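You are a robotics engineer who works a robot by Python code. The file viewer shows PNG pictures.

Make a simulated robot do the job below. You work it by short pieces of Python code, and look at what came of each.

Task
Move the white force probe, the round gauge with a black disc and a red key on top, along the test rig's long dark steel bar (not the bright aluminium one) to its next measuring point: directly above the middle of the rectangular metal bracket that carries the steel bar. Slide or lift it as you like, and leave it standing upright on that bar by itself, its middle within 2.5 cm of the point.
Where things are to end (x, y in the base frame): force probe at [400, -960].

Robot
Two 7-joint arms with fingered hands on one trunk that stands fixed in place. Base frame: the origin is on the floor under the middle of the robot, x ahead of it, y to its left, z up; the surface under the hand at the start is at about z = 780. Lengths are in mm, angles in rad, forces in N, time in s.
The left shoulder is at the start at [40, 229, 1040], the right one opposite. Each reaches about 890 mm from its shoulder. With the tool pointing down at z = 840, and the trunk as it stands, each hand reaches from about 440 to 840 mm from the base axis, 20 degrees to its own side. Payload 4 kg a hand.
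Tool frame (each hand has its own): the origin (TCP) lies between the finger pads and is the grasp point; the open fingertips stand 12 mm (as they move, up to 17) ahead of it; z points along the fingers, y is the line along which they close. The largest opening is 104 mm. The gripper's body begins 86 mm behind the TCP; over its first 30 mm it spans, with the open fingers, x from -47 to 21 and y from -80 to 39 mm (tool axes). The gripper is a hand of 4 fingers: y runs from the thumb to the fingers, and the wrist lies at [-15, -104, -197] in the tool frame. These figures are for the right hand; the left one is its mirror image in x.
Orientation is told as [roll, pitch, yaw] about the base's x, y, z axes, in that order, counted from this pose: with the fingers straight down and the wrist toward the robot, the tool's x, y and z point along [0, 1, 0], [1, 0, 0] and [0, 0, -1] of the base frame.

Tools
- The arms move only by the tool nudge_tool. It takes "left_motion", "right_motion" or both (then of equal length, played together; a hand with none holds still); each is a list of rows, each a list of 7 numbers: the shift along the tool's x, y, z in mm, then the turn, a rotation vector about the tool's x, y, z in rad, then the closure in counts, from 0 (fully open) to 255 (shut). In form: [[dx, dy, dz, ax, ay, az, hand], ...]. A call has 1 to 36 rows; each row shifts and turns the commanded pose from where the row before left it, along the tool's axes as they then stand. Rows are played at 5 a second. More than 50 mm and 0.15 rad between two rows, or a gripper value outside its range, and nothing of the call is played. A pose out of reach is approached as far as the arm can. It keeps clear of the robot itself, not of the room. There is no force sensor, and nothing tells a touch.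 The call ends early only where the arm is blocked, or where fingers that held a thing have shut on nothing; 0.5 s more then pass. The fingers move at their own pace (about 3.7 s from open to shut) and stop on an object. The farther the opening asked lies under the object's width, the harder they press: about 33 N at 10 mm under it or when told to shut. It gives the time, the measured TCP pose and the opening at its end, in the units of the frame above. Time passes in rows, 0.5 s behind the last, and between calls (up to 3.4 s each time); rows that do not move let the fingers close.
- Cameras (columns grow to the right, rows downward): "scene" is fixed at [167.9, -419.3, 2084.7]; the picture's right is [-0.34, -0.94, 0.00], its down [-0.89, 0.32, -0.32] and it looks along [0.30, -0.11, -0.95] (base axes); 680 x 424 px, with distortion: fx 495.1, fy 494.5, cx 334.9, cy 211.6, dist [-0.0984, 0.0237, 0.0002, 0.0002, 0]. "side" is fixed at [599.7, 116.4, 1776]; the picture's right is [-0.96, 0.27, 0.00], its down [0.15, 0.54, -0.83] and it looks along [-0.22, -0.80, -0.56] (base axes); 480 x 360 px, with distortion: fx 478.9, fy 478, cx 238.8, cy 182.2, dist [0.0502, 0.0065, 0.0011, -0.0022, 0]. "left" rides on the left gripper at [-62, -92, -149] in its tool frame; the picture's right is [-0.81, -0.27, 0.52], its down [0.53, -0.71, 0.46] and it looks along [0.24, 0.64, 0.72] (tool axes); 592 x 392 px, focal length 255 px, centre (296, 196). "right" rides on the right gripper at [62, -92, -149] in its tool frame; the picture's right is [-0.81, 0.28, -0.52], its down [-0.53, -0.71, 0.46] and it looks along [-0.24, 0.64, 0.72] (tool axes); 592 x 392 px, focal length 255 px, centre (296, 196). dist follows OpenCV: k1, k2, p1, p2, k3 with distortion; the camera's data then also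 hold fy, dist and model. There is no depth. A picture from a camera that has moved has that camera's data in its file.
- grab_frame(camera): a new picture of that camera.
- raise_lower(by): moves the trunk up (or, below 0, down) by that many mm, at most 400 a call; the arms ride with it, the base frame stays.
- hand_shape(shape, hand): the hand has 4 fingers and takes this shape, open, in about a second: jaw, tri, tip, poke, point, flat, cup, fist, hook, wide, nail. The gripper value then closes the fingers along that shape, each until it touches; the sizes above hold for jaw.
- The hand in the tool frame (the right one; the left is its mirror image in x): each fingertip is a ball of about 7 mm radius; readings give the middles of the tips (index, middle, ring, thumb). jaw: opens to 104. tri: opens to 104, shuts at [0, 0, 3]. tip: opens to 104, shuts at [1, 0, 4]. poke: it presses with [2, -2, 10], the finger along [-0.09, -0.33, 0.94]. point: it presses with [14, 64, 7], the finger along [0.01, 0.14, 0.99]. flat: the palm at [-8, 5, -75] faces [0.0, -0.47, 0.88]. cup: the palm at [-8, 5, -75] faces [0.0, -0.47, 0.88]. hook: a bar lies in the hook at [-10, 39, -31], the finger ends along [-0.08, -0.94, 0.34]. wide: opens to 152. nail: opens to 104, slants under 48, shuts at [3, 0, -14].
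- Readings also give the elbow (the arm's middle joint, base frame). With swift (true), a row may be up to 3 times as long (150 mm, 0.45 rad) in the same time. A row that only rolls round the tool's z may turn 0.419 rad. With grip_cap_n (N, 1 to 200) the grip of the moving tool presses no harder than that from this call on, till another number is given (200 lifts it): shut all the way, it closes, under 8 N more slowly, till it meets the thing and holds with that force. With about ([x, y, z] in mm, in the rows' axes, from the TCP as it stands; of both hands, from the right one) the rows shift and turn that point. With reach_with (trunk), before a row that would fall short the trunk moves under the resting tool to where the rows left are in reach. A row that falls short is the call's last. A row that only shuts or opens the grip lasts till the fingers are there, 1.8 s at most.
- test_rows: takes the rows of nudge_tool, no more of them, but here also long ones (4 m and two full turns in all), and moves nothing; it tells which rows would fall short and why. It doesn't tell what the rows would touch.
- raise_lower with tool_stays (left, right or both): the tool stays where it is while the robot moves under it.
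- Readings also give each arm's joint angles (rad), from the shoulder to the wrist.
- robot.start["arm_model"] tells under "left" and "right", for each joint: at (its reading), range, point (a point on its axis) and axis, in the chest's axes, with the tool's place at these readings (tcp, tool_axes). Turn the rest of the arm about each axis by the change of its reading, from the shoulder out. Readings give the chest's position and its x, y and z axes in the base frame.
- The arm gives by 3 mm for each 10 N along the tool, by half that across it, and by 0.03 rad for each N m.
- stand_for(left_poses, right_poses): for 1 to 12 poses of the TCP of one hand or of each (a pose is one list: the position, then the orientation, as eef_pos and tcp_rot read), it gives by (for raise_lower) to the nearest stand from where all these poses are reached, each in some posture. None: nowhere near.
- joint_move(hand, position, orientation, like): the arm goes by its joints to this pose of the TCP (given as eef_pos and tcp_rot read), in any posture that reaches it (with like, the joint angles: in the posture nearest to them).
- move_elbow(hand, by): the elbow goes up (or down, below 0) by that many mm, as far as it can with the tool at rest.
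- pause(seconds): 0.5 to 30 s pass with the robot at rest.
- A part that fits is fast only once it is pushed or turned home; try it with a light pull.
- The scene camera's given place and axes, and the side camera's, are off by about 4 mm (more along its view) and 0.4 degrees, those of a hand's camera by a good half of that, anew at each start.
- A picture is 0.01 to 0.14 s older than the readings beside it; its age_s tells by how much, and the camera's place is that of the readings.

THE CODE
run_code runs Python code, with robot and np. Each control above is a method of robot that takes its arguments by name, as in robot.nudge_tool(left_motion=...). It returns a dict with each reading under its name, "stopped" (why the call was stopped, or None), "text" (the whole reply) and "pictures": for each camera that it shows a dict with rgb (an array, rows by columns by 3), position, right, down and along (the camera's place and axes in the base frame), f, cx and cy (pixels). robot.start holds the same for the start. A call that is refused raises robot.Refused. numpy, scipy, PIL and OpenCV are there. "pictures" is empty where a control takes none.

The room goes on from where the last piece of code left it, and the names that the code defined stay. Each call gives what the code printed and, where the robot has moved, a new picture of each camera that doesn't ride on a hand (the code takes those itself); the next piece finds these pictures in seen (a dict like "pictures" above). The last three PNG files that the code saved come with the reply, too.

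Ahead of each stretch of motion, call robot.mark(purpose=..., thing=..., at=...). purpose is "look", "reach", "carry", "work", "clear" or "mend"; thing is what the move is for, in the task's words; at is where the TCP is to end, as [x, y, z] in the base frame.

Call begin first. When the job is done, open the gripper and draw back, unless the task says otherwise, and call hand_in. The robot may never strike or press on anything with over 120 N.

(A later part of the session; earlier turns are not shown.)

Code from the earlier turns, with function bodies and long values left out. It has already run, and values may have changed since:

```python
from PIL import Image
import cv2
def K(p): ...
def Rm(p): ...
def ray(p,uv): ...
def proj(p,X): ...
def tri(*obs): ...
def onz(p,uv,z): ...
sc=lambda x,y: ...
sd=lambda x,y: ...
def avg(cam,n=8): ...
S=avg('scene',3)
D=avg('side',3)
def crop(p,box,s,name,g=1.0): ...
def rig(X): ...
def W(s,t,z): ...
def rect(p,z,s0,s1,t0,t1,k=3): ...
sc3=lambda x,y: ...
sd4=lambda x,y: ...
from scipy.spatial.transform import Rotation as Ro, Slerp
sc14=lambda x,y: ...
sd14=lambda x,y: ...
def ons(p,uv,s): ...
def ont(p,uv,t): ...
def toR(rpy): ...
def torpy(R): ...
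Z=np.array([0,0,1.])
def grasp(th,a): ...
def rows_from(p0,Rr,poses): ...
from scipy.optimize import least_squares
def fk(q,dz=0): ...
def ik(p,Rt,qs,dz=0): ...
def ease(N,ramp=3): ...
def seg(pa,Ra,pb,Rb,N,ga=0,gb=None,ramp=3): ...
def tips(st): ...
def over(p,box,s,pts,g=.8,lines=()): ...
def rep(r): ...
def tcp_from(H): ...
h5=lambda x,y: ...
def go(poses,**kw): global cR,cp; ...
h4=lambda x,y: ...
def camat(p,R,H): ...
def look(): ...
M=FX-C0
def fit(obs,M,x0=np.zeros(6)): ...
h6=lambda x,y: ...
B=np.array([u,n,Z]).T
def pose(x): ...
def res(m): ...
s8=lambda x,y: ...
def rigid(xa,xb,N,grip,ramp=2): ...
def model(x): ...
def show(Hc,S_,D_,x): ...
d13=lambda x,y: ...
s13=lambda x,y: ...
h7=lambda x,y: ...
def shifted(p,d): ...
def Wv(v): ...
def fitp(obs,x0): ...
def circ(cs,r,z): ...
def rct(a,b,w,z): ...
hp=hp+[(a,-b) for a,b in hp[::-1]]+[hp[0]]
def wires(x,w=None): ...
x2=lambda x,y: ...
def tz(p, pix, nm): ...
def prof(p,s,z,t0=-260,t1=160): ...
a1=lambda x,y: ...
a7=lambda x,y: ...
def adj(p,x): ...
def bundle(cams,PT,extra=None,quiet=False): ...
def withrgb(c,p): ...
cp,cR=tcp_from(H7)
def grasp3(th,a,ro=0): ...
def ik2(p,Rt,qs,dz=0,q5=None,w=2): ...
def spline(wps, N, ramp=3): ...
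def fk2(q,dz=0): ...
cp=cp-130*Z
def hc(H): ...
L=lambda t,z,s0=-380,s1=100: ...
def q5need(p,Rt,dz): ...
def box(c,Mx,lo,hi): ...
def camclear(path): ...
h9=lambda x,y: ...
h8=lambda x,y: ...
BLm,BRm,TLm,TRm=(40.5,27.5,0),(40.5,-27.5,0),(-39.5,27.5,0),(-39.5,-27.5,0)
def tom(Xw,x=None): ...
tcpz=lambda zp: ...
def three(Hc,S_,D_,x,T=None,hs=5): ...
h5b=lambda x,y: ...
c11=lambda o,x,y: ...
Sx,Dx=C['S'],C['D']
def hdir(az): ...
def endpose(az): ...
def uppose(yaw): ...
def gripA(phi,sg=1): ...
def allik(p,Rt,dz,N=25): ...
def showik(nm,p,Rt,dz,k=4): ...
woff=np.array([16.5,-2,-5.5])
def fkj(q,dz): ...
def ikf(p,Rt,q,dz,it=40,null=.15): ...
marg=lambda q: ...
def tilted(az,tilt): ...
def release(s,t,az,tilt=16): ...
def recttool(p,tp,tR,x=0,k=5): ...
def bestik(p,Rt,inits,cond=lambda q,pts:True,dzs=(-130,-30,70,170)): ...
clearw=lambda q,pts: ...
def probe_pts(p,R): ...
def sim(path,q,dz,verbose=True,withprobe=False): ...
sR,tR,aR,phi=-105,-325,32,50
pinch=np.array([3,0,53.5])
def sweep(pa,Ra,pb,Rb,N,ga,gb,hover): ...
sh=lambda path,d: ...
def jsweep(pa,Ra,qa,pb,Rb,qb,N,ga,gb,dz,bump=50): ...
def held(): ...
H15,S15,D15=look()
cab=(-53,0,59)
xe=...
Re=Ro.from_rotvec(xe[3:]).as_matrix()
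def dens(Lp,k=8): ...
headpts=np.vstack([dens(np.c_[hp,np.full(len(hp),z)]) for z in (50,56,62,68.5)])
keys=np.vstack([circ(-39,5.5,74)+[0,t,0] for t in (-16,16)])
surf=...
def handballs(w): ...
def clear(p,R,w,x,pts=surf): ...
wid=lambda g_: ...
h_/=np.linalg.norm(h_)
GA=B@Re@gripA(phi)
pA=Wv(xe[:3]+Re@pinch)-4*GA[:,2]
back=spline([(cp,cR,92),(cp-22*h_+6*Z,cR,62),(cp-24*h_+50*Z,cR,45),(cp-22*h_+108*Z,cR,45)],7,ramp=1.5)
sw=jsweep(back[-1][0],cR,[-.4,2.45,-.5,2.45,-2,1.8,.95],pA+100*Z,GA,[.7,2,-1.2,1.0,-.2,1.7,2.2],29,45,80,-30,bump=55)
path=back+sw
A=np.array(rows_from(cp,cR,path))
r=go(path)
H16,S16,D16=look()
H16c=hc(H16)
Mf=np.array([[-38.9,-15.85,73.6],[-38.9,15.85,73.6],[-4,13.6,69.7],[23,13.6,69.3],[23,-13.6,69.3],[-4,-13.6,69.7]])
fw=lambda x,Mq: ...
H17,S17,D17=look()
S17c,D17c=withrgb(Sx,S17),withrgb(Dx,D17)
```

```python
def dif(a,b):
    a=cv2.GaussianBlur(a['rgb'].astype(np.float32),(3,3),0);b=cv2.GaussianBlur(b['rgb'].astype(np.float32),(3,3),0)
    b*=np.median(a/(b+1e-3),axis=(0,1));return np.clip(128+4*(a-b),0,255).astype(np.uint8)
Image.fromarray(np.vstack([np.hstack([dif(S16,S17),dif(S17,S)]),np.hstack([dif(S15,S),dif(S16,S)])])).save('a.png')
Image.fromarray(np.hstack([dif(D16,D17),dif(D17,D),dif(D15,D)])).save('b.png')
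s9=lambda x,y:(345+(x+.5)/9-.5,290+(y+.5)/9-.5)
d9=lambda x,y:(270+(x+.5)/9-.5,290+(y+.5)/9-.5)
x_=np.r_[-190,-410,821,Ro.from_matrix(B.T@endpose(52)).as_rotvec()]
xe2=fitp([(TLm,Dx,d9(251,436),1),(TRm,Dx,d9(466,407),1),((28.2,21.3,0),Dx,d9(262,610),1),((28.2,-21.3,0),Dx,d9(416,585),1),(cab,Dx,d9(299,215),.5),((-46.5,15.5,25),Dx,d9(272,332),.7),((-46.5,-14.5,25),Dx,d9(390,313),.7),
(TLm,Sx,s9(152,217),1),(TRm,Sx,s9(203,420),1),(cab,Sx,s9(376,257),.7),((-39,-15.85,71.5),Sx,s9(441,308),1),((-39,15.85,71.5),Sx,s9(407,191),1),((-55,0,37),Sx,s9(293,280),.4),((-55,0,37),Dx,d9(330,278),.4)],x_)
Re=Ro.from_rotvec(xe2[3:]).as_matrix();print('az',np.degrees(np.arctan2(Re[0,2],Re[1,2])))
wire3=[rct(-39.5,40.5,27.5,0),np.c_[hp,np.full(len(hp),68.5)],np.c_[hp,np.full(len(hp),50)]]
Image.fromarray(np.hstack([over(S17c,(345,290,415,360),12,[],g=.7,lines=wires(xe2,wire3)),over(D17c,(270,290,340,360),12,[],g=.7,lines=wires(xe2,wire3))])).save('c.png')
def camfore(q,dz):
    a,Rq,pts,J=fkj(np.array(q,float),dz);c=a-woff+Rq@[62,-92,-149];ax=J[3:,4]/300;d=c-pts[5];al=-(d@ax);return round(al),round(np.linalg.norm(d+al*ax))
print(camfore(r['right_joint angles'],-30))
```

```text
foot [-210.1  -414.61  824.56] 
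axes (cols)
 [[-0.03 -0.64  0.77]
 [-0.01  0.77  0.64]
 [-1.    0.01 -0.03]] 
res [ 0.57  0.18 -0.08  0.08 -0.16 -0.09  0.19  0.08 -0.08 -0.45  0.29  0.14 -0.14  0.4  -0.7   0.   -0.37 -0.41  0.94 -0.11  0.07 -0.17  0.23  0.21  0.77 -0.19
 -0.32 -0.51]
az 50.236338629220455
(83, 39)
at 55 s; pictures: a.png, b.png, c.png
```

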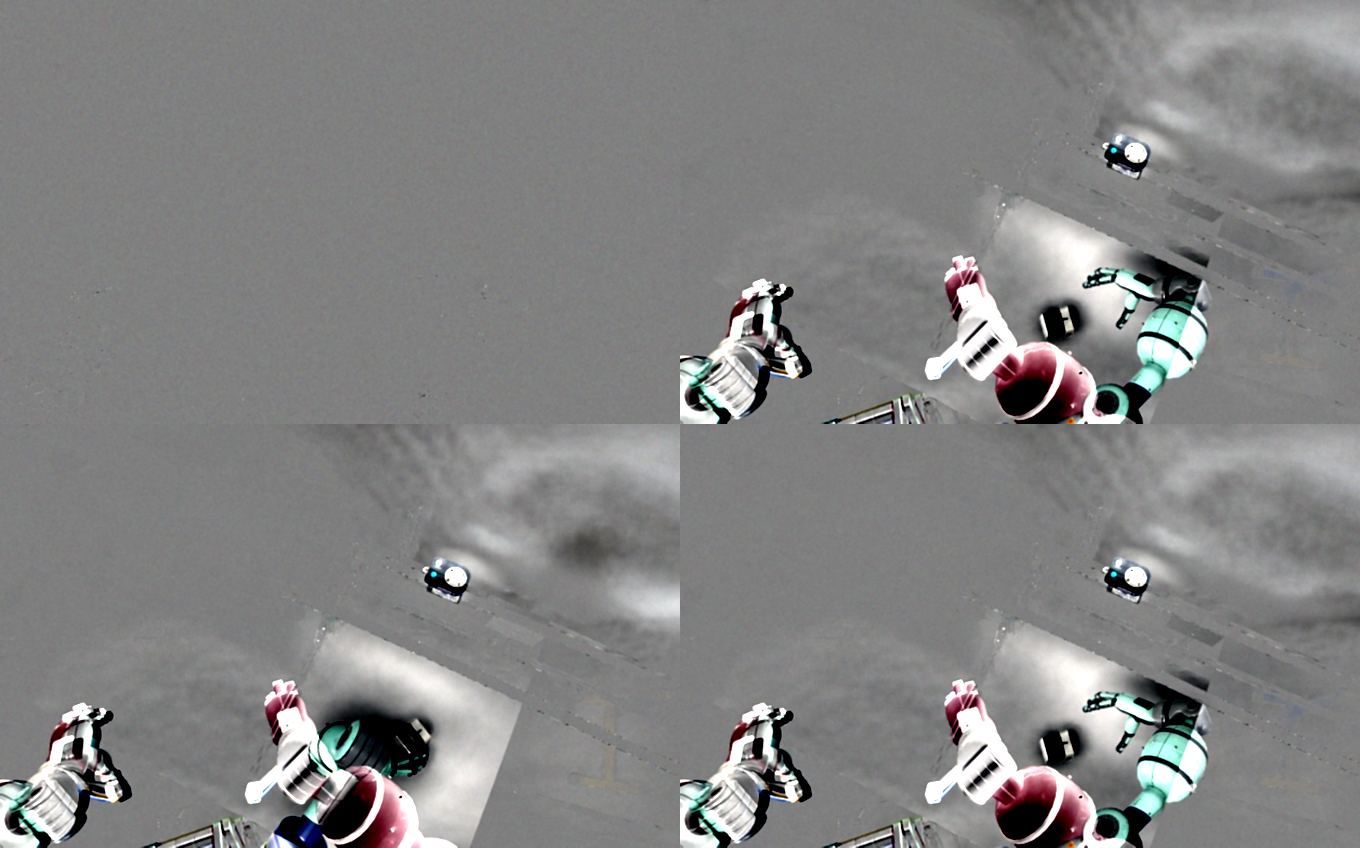

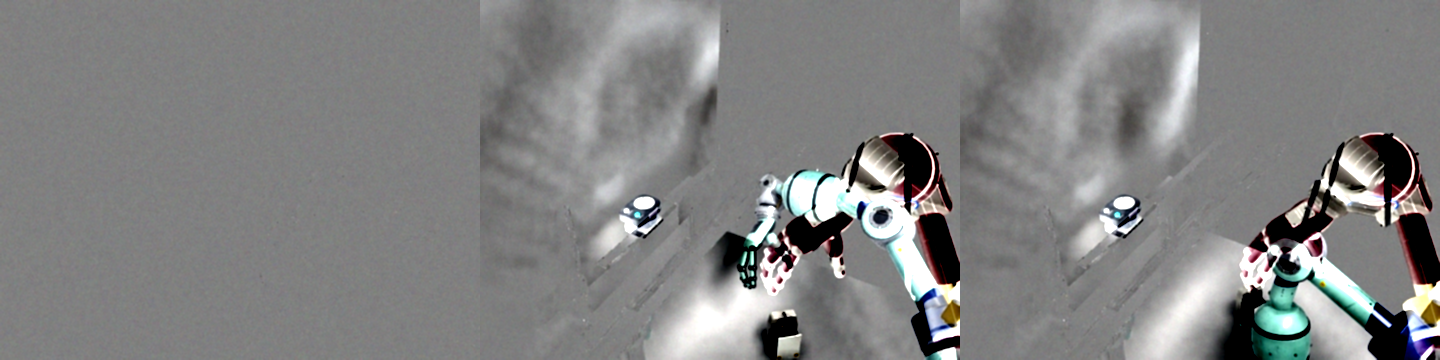

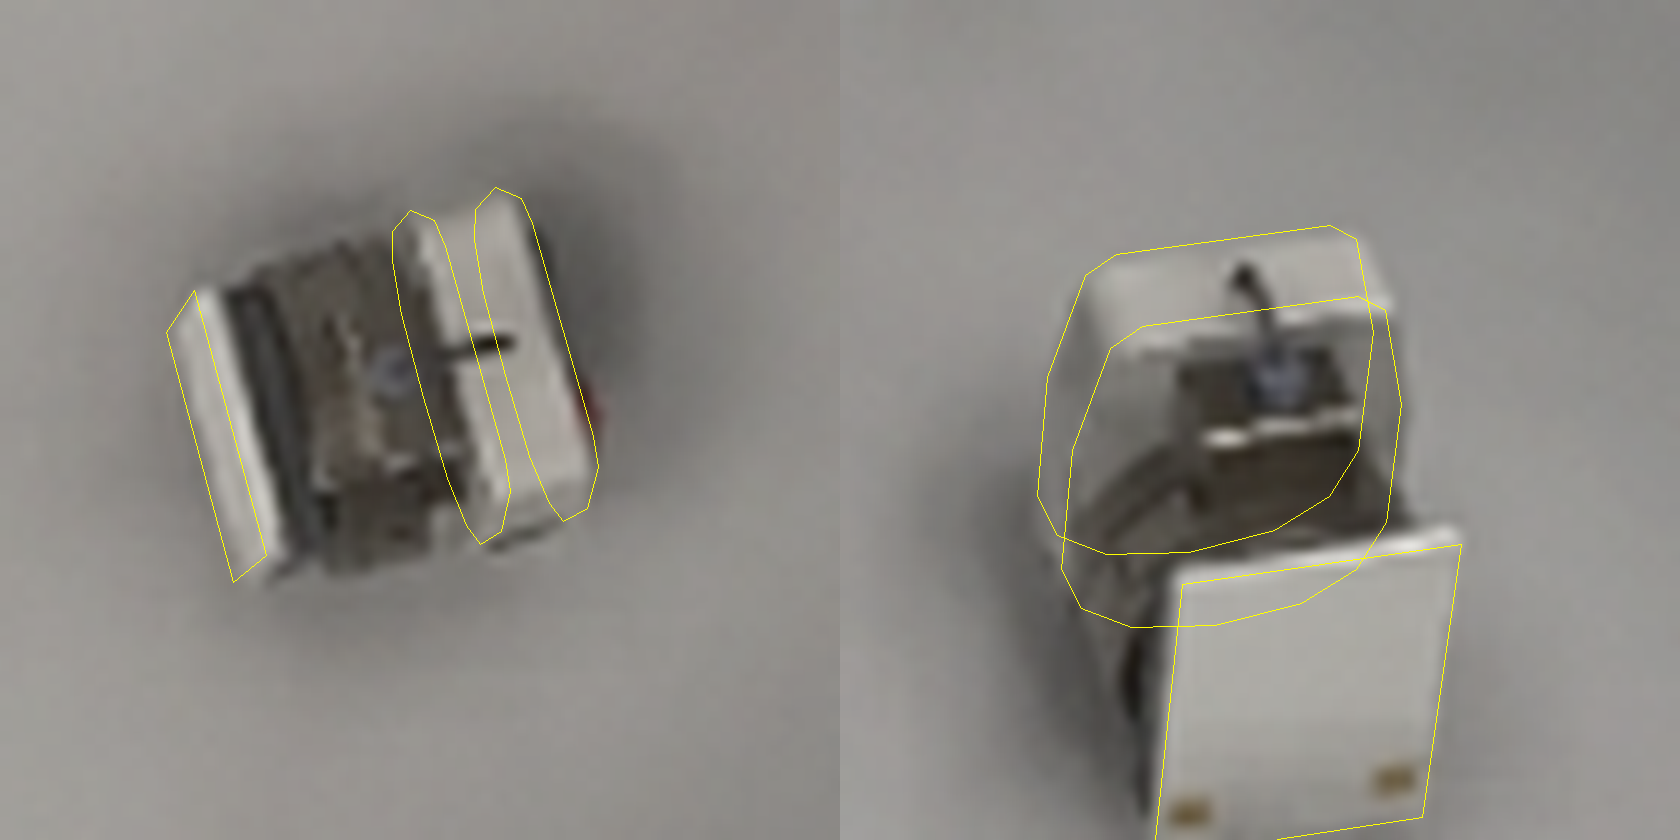

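```python
xe=np.r_[-209,-413.5,821,Ro.from_matrix(B.T@tilted(50.2,1.2)).as_rotvec()];Re=Ro.from_rotvec(xe[3:]).as_matrix()
GA=B@Re@gripA(phi);pA=Wv(xe[:3]+Re@pinch)-4*GA[:,2];pre=pA-75*GA[:,2];print(rig(pA),rig(pre),rig(pre+GA@[-15,-104,-197]))
path=seg(cp,cR,pre,GA,6,80,70)
print([min(clear(p,R,wid(g_),xe).values()) for p,R,g_ in path+seg(pre,GA,pA,GA,5,70)])
q=r['right_joint angles']
for p in path+seg(pre,GA,pA,GA,3,70):
    q=sim([p],q,-30);print('   cam',camfore(q,-30))
```

```text
[-165.9 -377.6  819.9] [-128.  -346.   876.3] [  47.  -335.6 1014.7]
[66.7, 60.7, 51.4, 43.3, 39.1, 37.6, 33.9, 25.8, 13.4, 6.1, 3.2]
0 [-104. -318.  917.] [ 0.35  1.99 -1.04  0.97 -0.02  1.71  2.1 ] 0.0 elb [ -15. -560. 1123.] wr [  56. -247. 1056.] 1005 983 
   cam (82, 41)
0 [-108. -323.  910.] [ 0.39  2.03 -1.13  1.07  0.03  1.62  2.1 ] 0.0 elb [ -10. -573. 1134.] wr [  56. -262. 1048.] 998 976 
   cam (78, 48)
0 [-115. -331.  898.] [ 0.45  2.1  -1.23  1.22  0.09  1.47  2.1 ] 0.0 elb [  -3. -591. 1148.] wr [  55. -287. 1037.] 986 964 
   cam (71, 58)
0 [-122. -339.  887.] [ 0.49  2.16 -1.31  1.35  0.15  1.33  2.1 ] 0.0 elb [   2. -609. 1161.] wr [  51. -313. 1025.] 975 952 
   cam (63, 67)
0 [-126. -344.  879.] [ 0.51  2.19 -1.35  1.43  0.18  1.25  2.1 ] 0.0 elb [   4. -619. 1167.] wr [  48. -329. 1018.] 967 945 
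   cam (58, 71)
0 [-128. -346.  876.] [ 0.51  2.21 -1.37  1.47  0.2   1.21  2.1 ] 0.0 elb [   4. -623. 1170.] wr [  47. -336. 1015.] 964 942 
   cam (55, 73)
0 [-136. -353.  864.] [ 0.52  2.21 -1.39  1.52  0.2   1.17  2.07] 0.0 elb [   6. -625. 1170.] wr [  38. -343. 1002.] 952 929 
   cam (52, 75)
0 [-157. -370.  833.] [ 0.54  2.2  -1.43  1.64  0.21  1.05  2.02] 0.0 elb [   9. -627. 1166.] wr [  18. -360.  971.] 921 898 
   cam (45, 80)
0 [-166. -378.  820.] [ 0.55  2.2  -1.45  1.68  0.22  1.01  1.99] 0.0 elb [  10. -627. 1163.] wr [   9. -367.  958.] 909 885 
   cam (42, 82)
at 55 s; pictures: none, as the robot has not moved
```

```python
robot.mark(purpose='mend',thing='force probe',at=pA.round().tolist())
r=go(path);print(rig(r['right_elbow']))
H18,S18,D18=look();H18c=hc(H18)
three(H18c,S18,D18,xe)
Image.fromarray(over(H18c,(170,180,330,340),7,fw(xe,Mf),g=.7)).save('a.png')
```

```text
tcp [-129.  -349.   873.2] cmd [-128.  -346.   876.3] roterr [-0.01 -0.06  0.16] w 108.8 None
[array([-170.7, -307.2,  874.8]), array([-162.8, -296.9,  865. ]), array([-153.8, -287.2,  855.9]), array([ -89.4, -396.3,  873.4])]
[0.525, 2.194, -1.372, 1.47, 0.195, 1.201, 2.087] [[4.9, 58.8, 2.2], [-11.1, 61.6, 1.2], [-27.0, 63.2, -0.6], [0.2, -61.7, -0.2]] [13.8, -1.3, 1010.1] 58.0
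[   5.2 -618.9 1170.6]
tcp by cam [-129.8 -346.7  872.4]
S origin [329 278]
D origin [259 293]
at 58 s; pictures: scene, side, b.png, c.png, a.png
```

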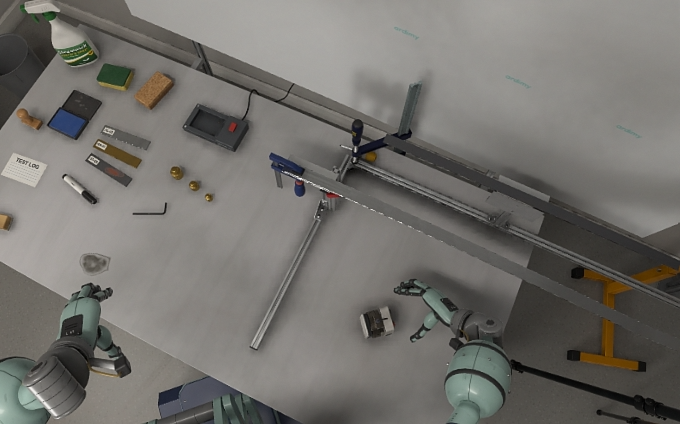

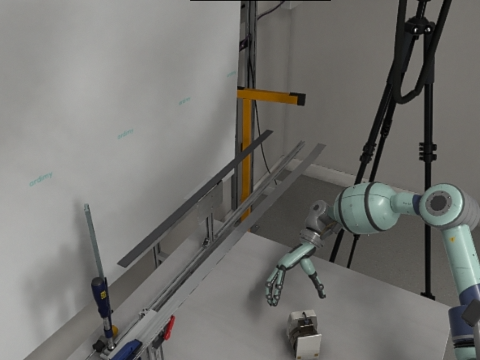

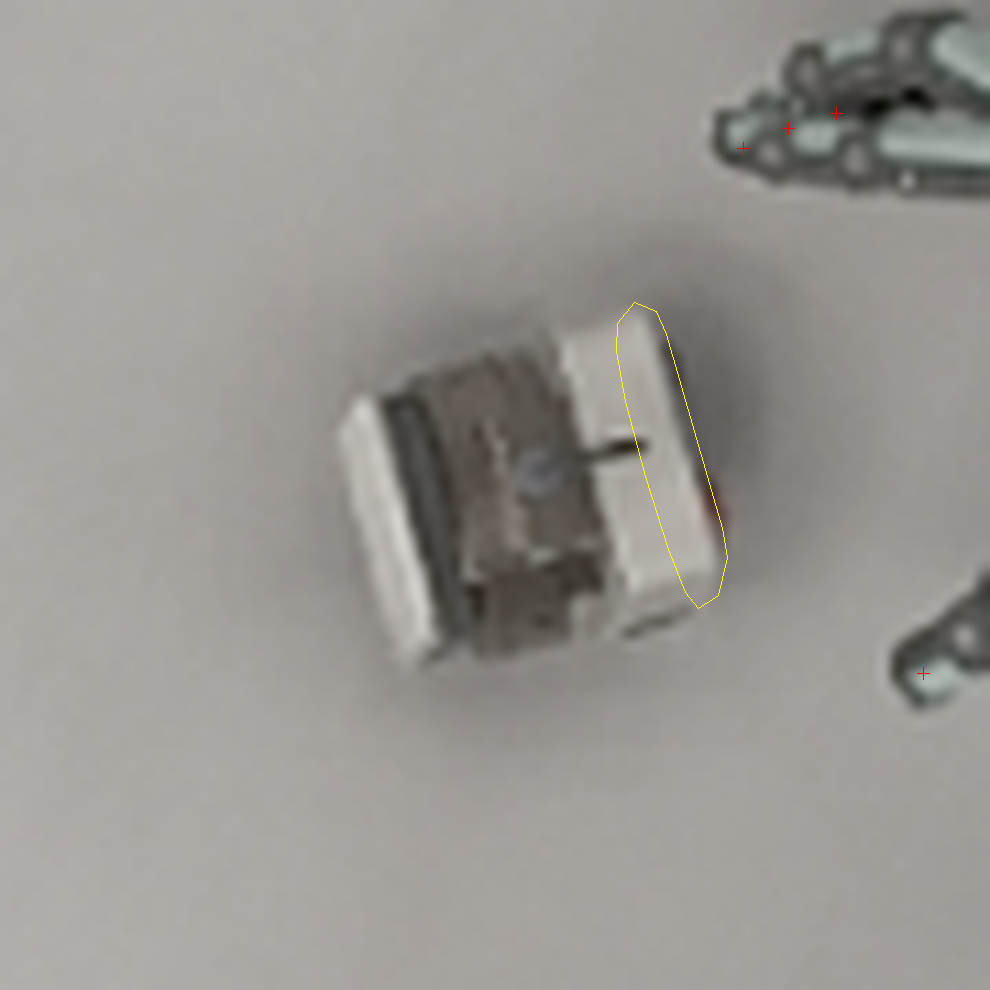

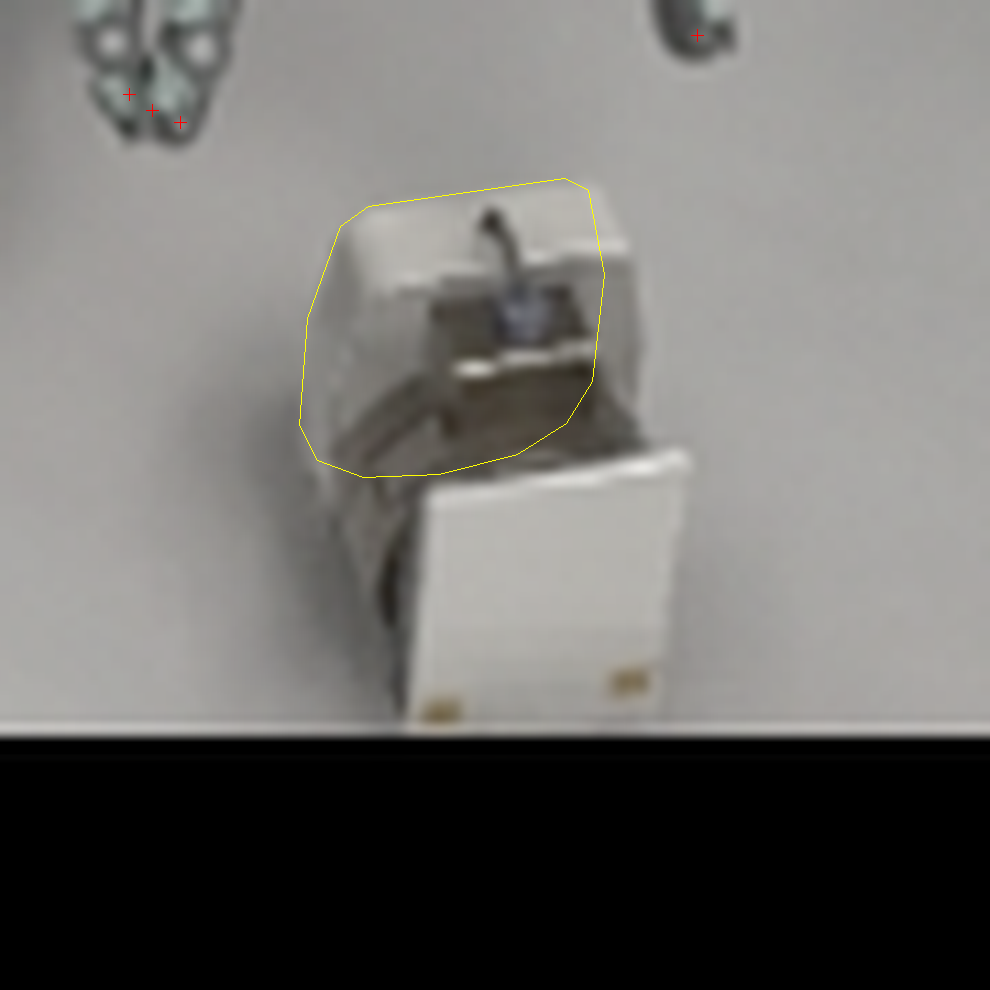

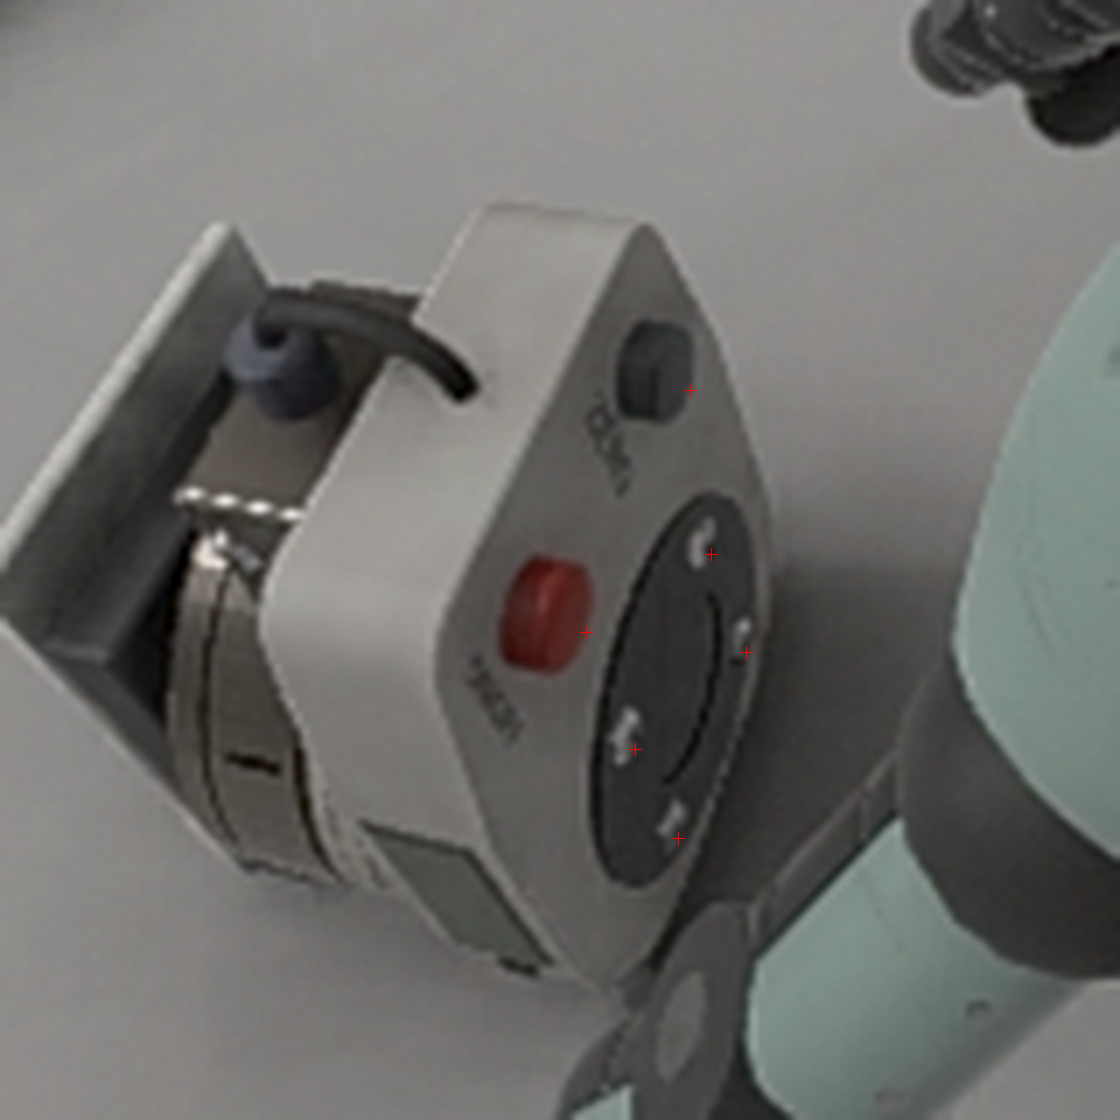

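```python
h18=lambda x,y:(170+(x+.5)/7-.5,180+(y+.5)/7-.5)
cp=cp+B@np.array([-1,-.7,-2.5])   # the commanded pose as the readings show it
H18c=hc(camat(cp,cR,H18))
px18=[(567,617),(674,376),(701,541),(742,638),(671,820),(625,735)]
fixedobs=[(TLm,Dx,d9(251,436),1),(TRm,Dx,d9(466,407),1),((28.2,21.3,0),Dx,d9(262,610),1),((28.2,-21.3,0),Dx,d9(416,585),1),(TLm,Sx,s9(152,217),1),(TRm,Sx,s9(203,420),1)]
def f(x):
    R=Ro.from_rotvec(x[3:6]).as_matrix();dzt=np.array([0,0,x[6]]);o=x[7:10];out=[]
    for m,uv in zip(Mf,px18): out.append((proj(H18c,Wv(x[:3]+R@(m+dzt)))[0]-h18(*uv))*2)
    out.append(proj(H18c,Wv(x[:3]+R@np.array(TLm)))[0]-h18(211,226))
    for m,p,uv,w in fixedobs: out.append(proj(p,Wv(x[:3]+o+R@np.array(m)))[0]-uv)
    for m,uv in [((-39,-15.85,71.5),s9(441,308)),((-39,15.85,71.5),s9(407,191))]: out.append(proj(Sx,Wv(x[:3]+o+R@(np.array(m)+dzt)))[0]-uv)
    return np.r_[np.concatenate(out),o/3,R[2,1]*100]
s=least_squares(f,np.r_[xe,0,0,0,0]);print(s.x[:3],s.x[6:],'\n',Ro.from_rotvec(s.x[3:6]).as_matrix(),s.fun)
xe=s.x[:6].copy();dzt=s.x[6];Re=Ro.from_rotvec(xe[3:]).as_matrix()
def onm(p,uv,ax,val,x):
    o,v=ray(p,uv);R=Ro.from_rotvec(x[3:]).as_matrix();o=tom(o,x);v=v@B@R;return (o+v*(val-o[ax])/v[ax]).round(1)
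for a in [(615,275),(480,535),(450,255),(310,500),(463,393)]: print(a,onm(H18c,h18(*a),0,-53,xe))
for a in [(362,825),(480,850),(552,965),(450,950),(498,850),(335,815)]: print(a,onm(H18c,h18(*a),1,-34.5,xe))
wire3=[rct(-39.5,40.5,27.5,0),np.c_[hp,np.full(len(hp),68.5+dzt)],np.c_[hp,np.full(len(hp),50+dzt)],circ(8,33,20)]
Image.fromarray(over(H18c,(150,180,310,340),7,fw(xe,Mf+[0,0,dzt]),g=.7,lines=wires(xe,wire3))).save('a.png')
```

```text
[-209.55 -412.66  820.36] [-1.63  1.47 -0.69  1.17] 
 [[-0.01 -0.64  0.77]
 [ 0.    0.77  0.64]
 [-1.    0.01 -0.  ]] [ 0.38 -0.16 -0.14 -0.07  0.03 -0.21 -0.61  0.08  0.35  0.97 -0.17 -0.3   0.12 -0.42  0.4   0.56 -0.29  0.44 -0.46 -0.44 -0.17 -0.28 -0.21  0.09  0.09 -0.37
 -0.06  0.03  0.12  0.42  0.49 -0.23  0.39  0.73]
(615, 275) [-53.  19.  67.]
(480, 535) [-53.  -15.5  66. ]
(450, 255) [-53.   18.4  45.7]
(310, 500) [-53.  -15.4  45.6]
(463, 393) [-53.    0.5  56.2]
(362, 825) [-14.9 -34.5  46.7]
(480, 850) [-16.8 -34.5  62.6]
(552, 965) [ 21.5 -34.5  59.6]
(450, 950) [ 27.7 -34.5  42.7]
(498, 850) [-18.4 -34.5  65.3]
(335, 815) [-16.  -34.5  43.6]
at 58 s; pictures: a.png
```

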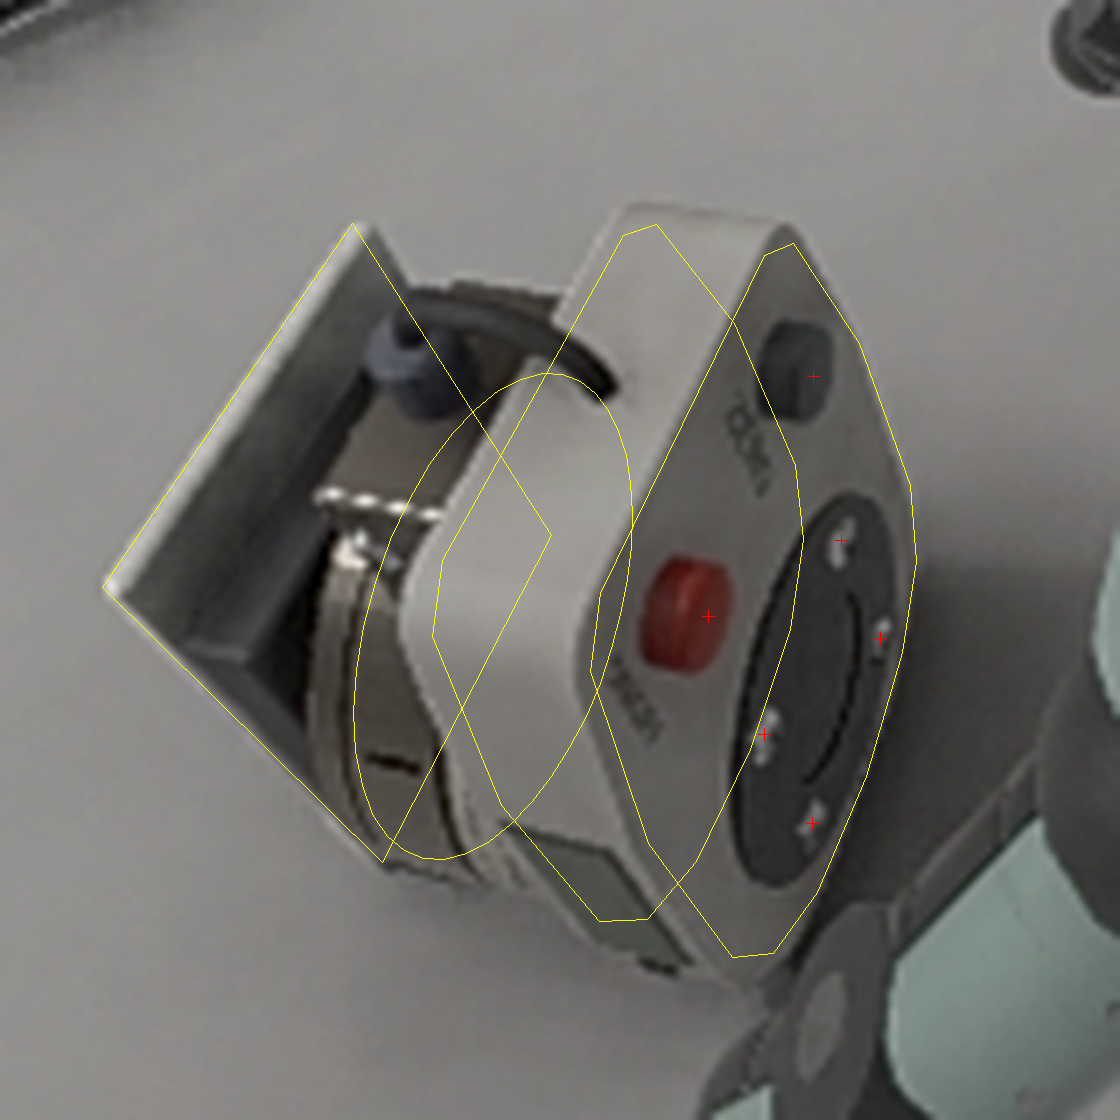

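```python
Mf2=Mf+[0,0,dzt]
hp=[(-53,24),(-48,29.5),(-17,35.7),(17,35.7),(30,30),(38,18),(41,0)];hp=hp+[(a,-b) for a,b in hp[::-1]]+[hp[0]]
wire2=[np.c_[hp,np.full(len(hp),66.5)],np.c_[hp,np.full(len(hp),45.5)],rct(-39.5,40.5,27.5,0)]
pinch=np.array([2,0,52.5])
GA=B@Re@gripA(phi);pA=Wv(xe[:3]+Re@pinch)-4*GA[:,2];print(rig(pA))
r=go(seg(cp,cR,pA,GA,7,70,88))
H19,S19,D19=look();H19c=hc(camat(cp,cR,H19))
three(H19c,S19,D19,xe)
Image.fromarray(over(H19c,(170,130,390,370),5,fw(xe,np.vstack([Mf2,TLm,TRm])),g=.7)).save('a.png')
```

```text
[-167.2 -377.5  821.3]
tcp [-166.8 -378.1  821.9] cmd [-167.2 -377.5  821.3] roterr [-0.1  -0.03  0.28] w 100.7 None
[array([-208.1, -339.6,  823.7]), array([-199.7, -329.9,  812.3]), array([-188. , -320.4,  805.1]), array([-131.2, -423. ,  820.2])]
[0.592, 2.197, -1.454, 1.693, 0.195, 0.981, 1.993] [[6.2, 56.1, 3.4], [-10.9, 58.0, 4.0], [-27.1, 57.7, -0.2], [0.4, -57.3, 1.9]] [13.8, -1.3, 1009.7] 60.4
tcp by cam [-166.8 -378.9  819.5]
S origin [329 278]
D origin [259 293]
at 60 s; pictures: scene, side, b.png, c.png, a.png
```

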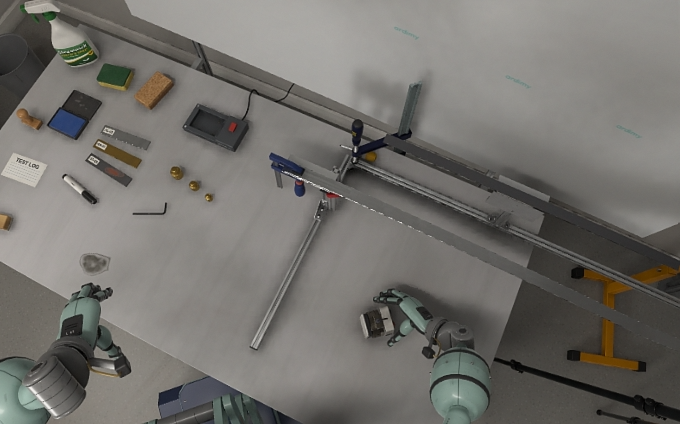

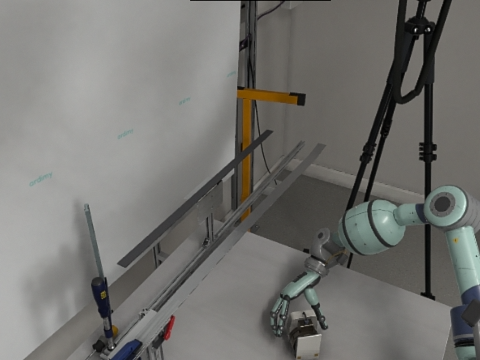

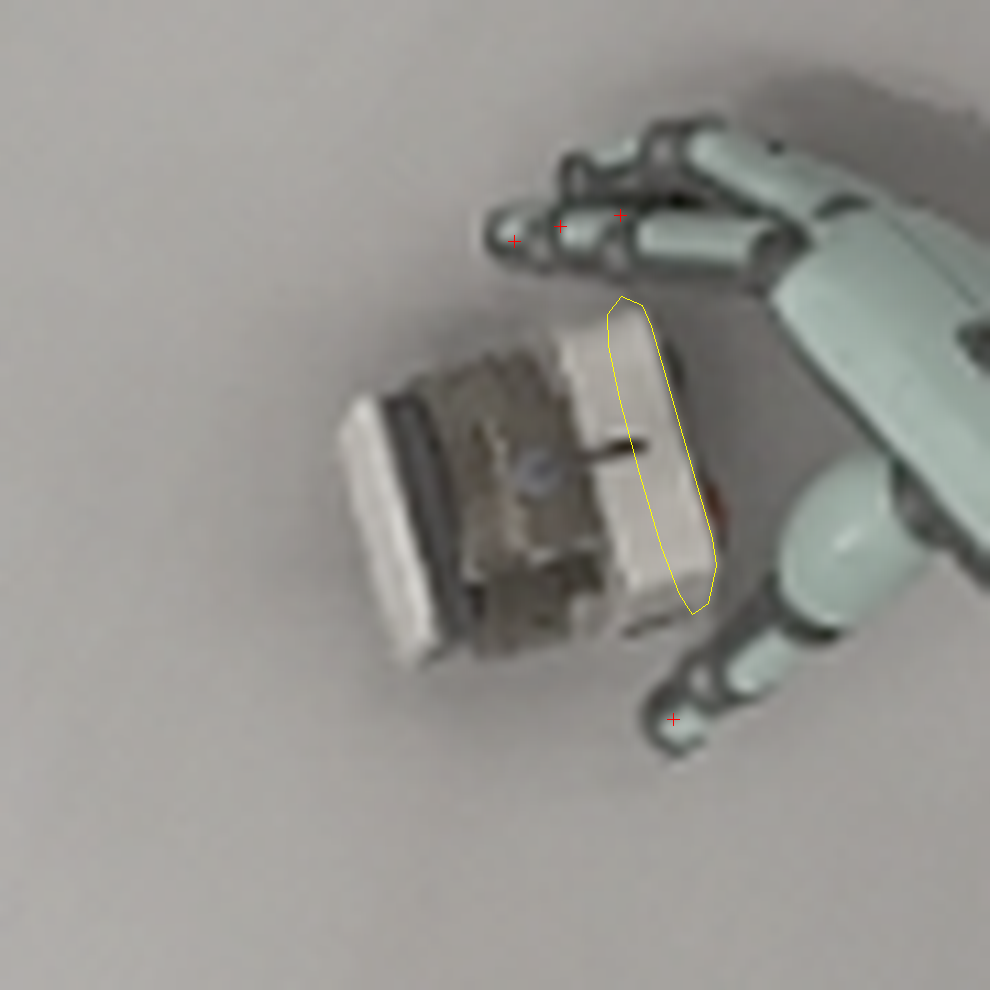

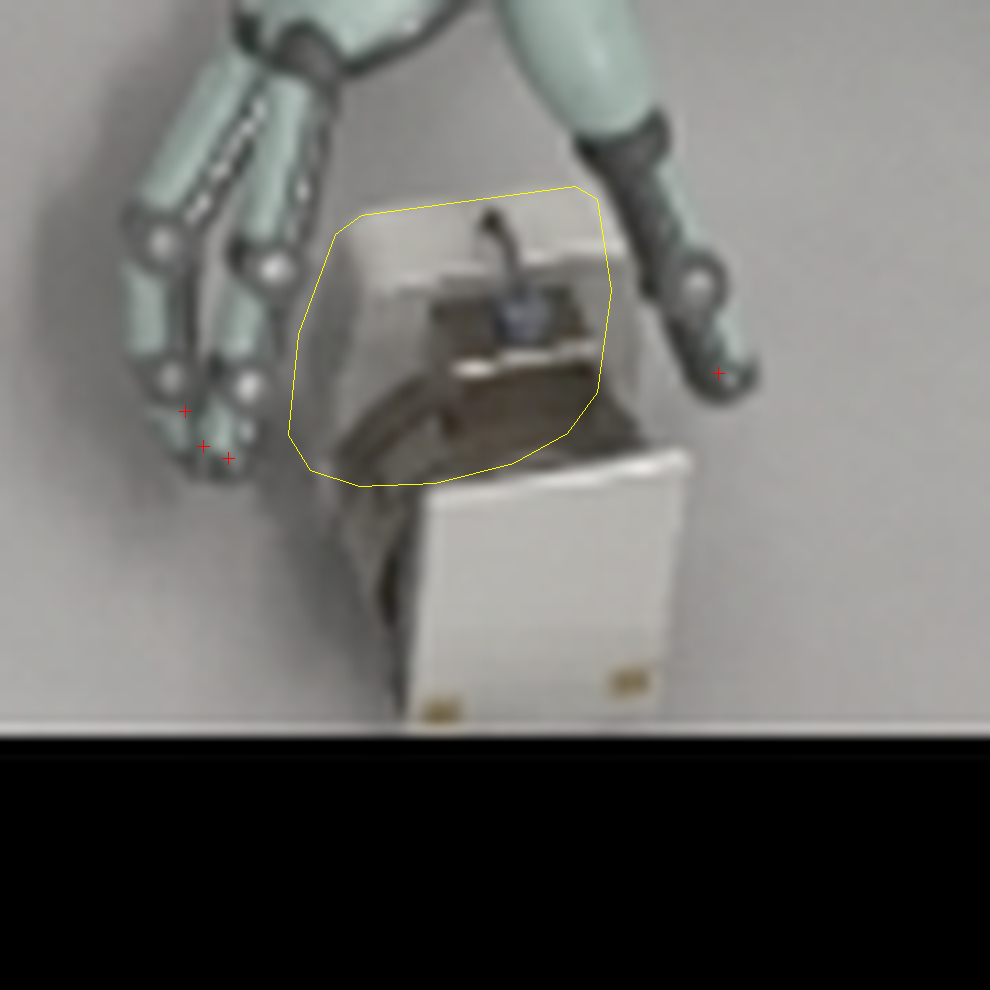

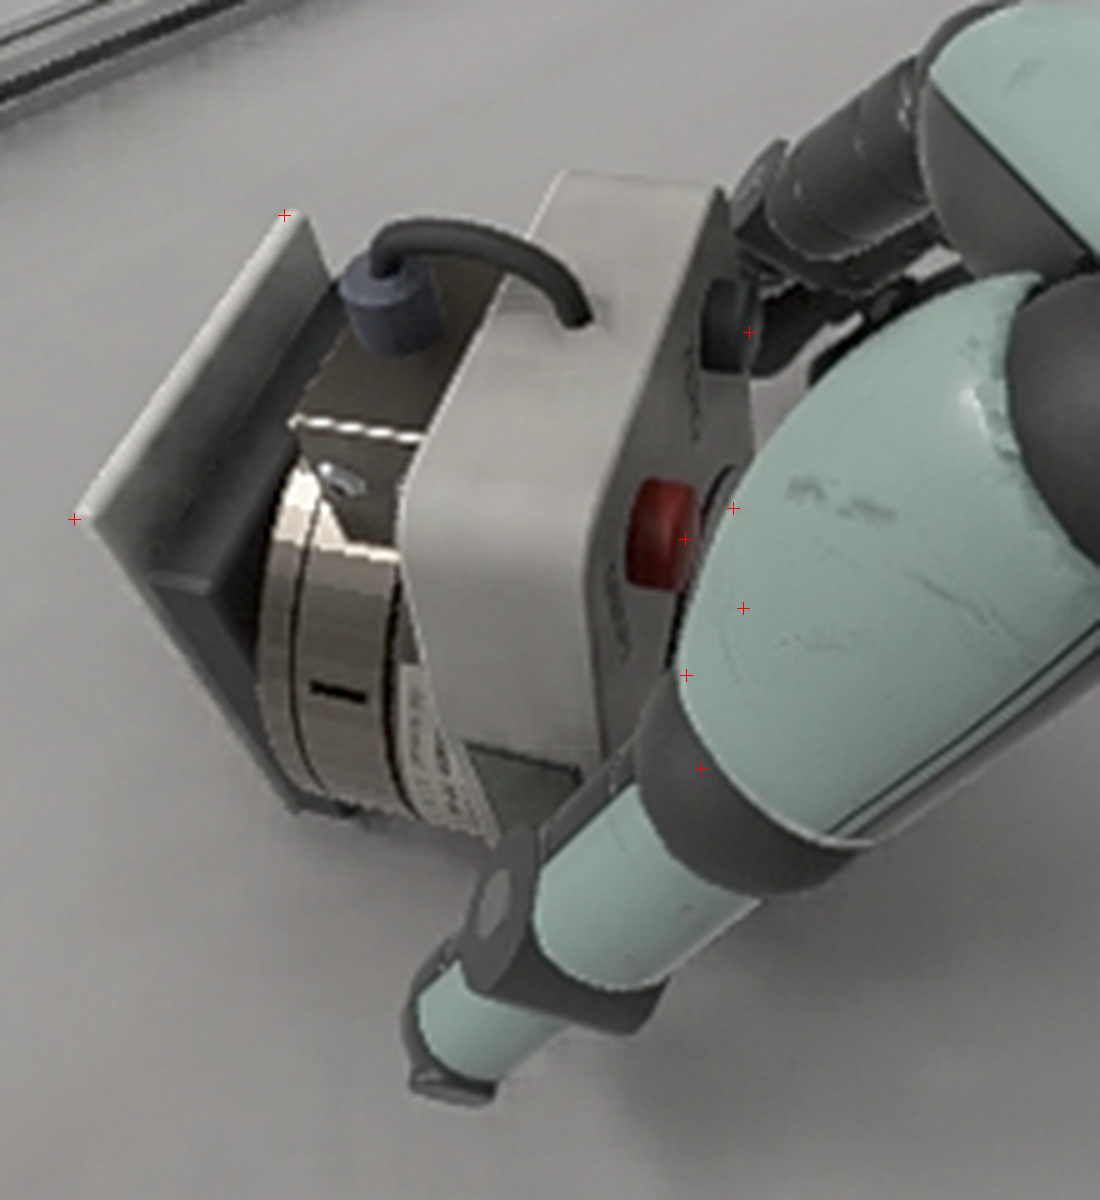

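```python
G2=162
r=go([(cp,cR,G2),(cp,cR,G2),(cp,cR,G2)],grip_cap_n=35)
H20,S20,D20=look();H20c=hc(camat(cp,cR,H20))
three(H20c,S20,D20,xe)
hv=lambda Hc,x:Image.fromarray(over(Hc,(170,130,390,370),5,fw(x,np.vstack([Mf2[:2],TLm,TRm,BRm,[-53,0,56.2]])),g=.7)).save('a.png')
hv(H20c,xe)
print([tom(cp+cR@np.array(t),xe).round(1) for t in r['right_fingertips']])
```

```text
tcp [-167.  -378.   821.6] cmd [-167.2 -377.5  821.3] roterr [-0.11 -0.15  0.28] w 74.9 None
[array([-197. , -353.4,  823.3]), array([-187.6, -344.7,  812. ]), array([-173.1, -337.9,  804.7]), array([-143.3, -411. ,  817.3])]
[0.593, 2.196, -1.454, 1.695, 0.195, 0.979, 1.991] [[6.3, 38.1, 3.6], [-10.7, 38.7, 4.0], [-27.3, 34.5, -0.4], [-0.2, -40.5, 4.9]] [13.9, -1.4, 1009.7] 62.2
tcp by cam [-167.  -378.9  819.2]
S origin [329 278]
D origin [259 293]
[array([-2.4, 38.1, 47.9]), array([ 8.9, 38.7, 60.7]), array([16.2, 34.5, 76.2]), array([  2.8, -40.5,  52.1])]
at 62 s; pictures: scene, side, b.png, c.png, a.png
```

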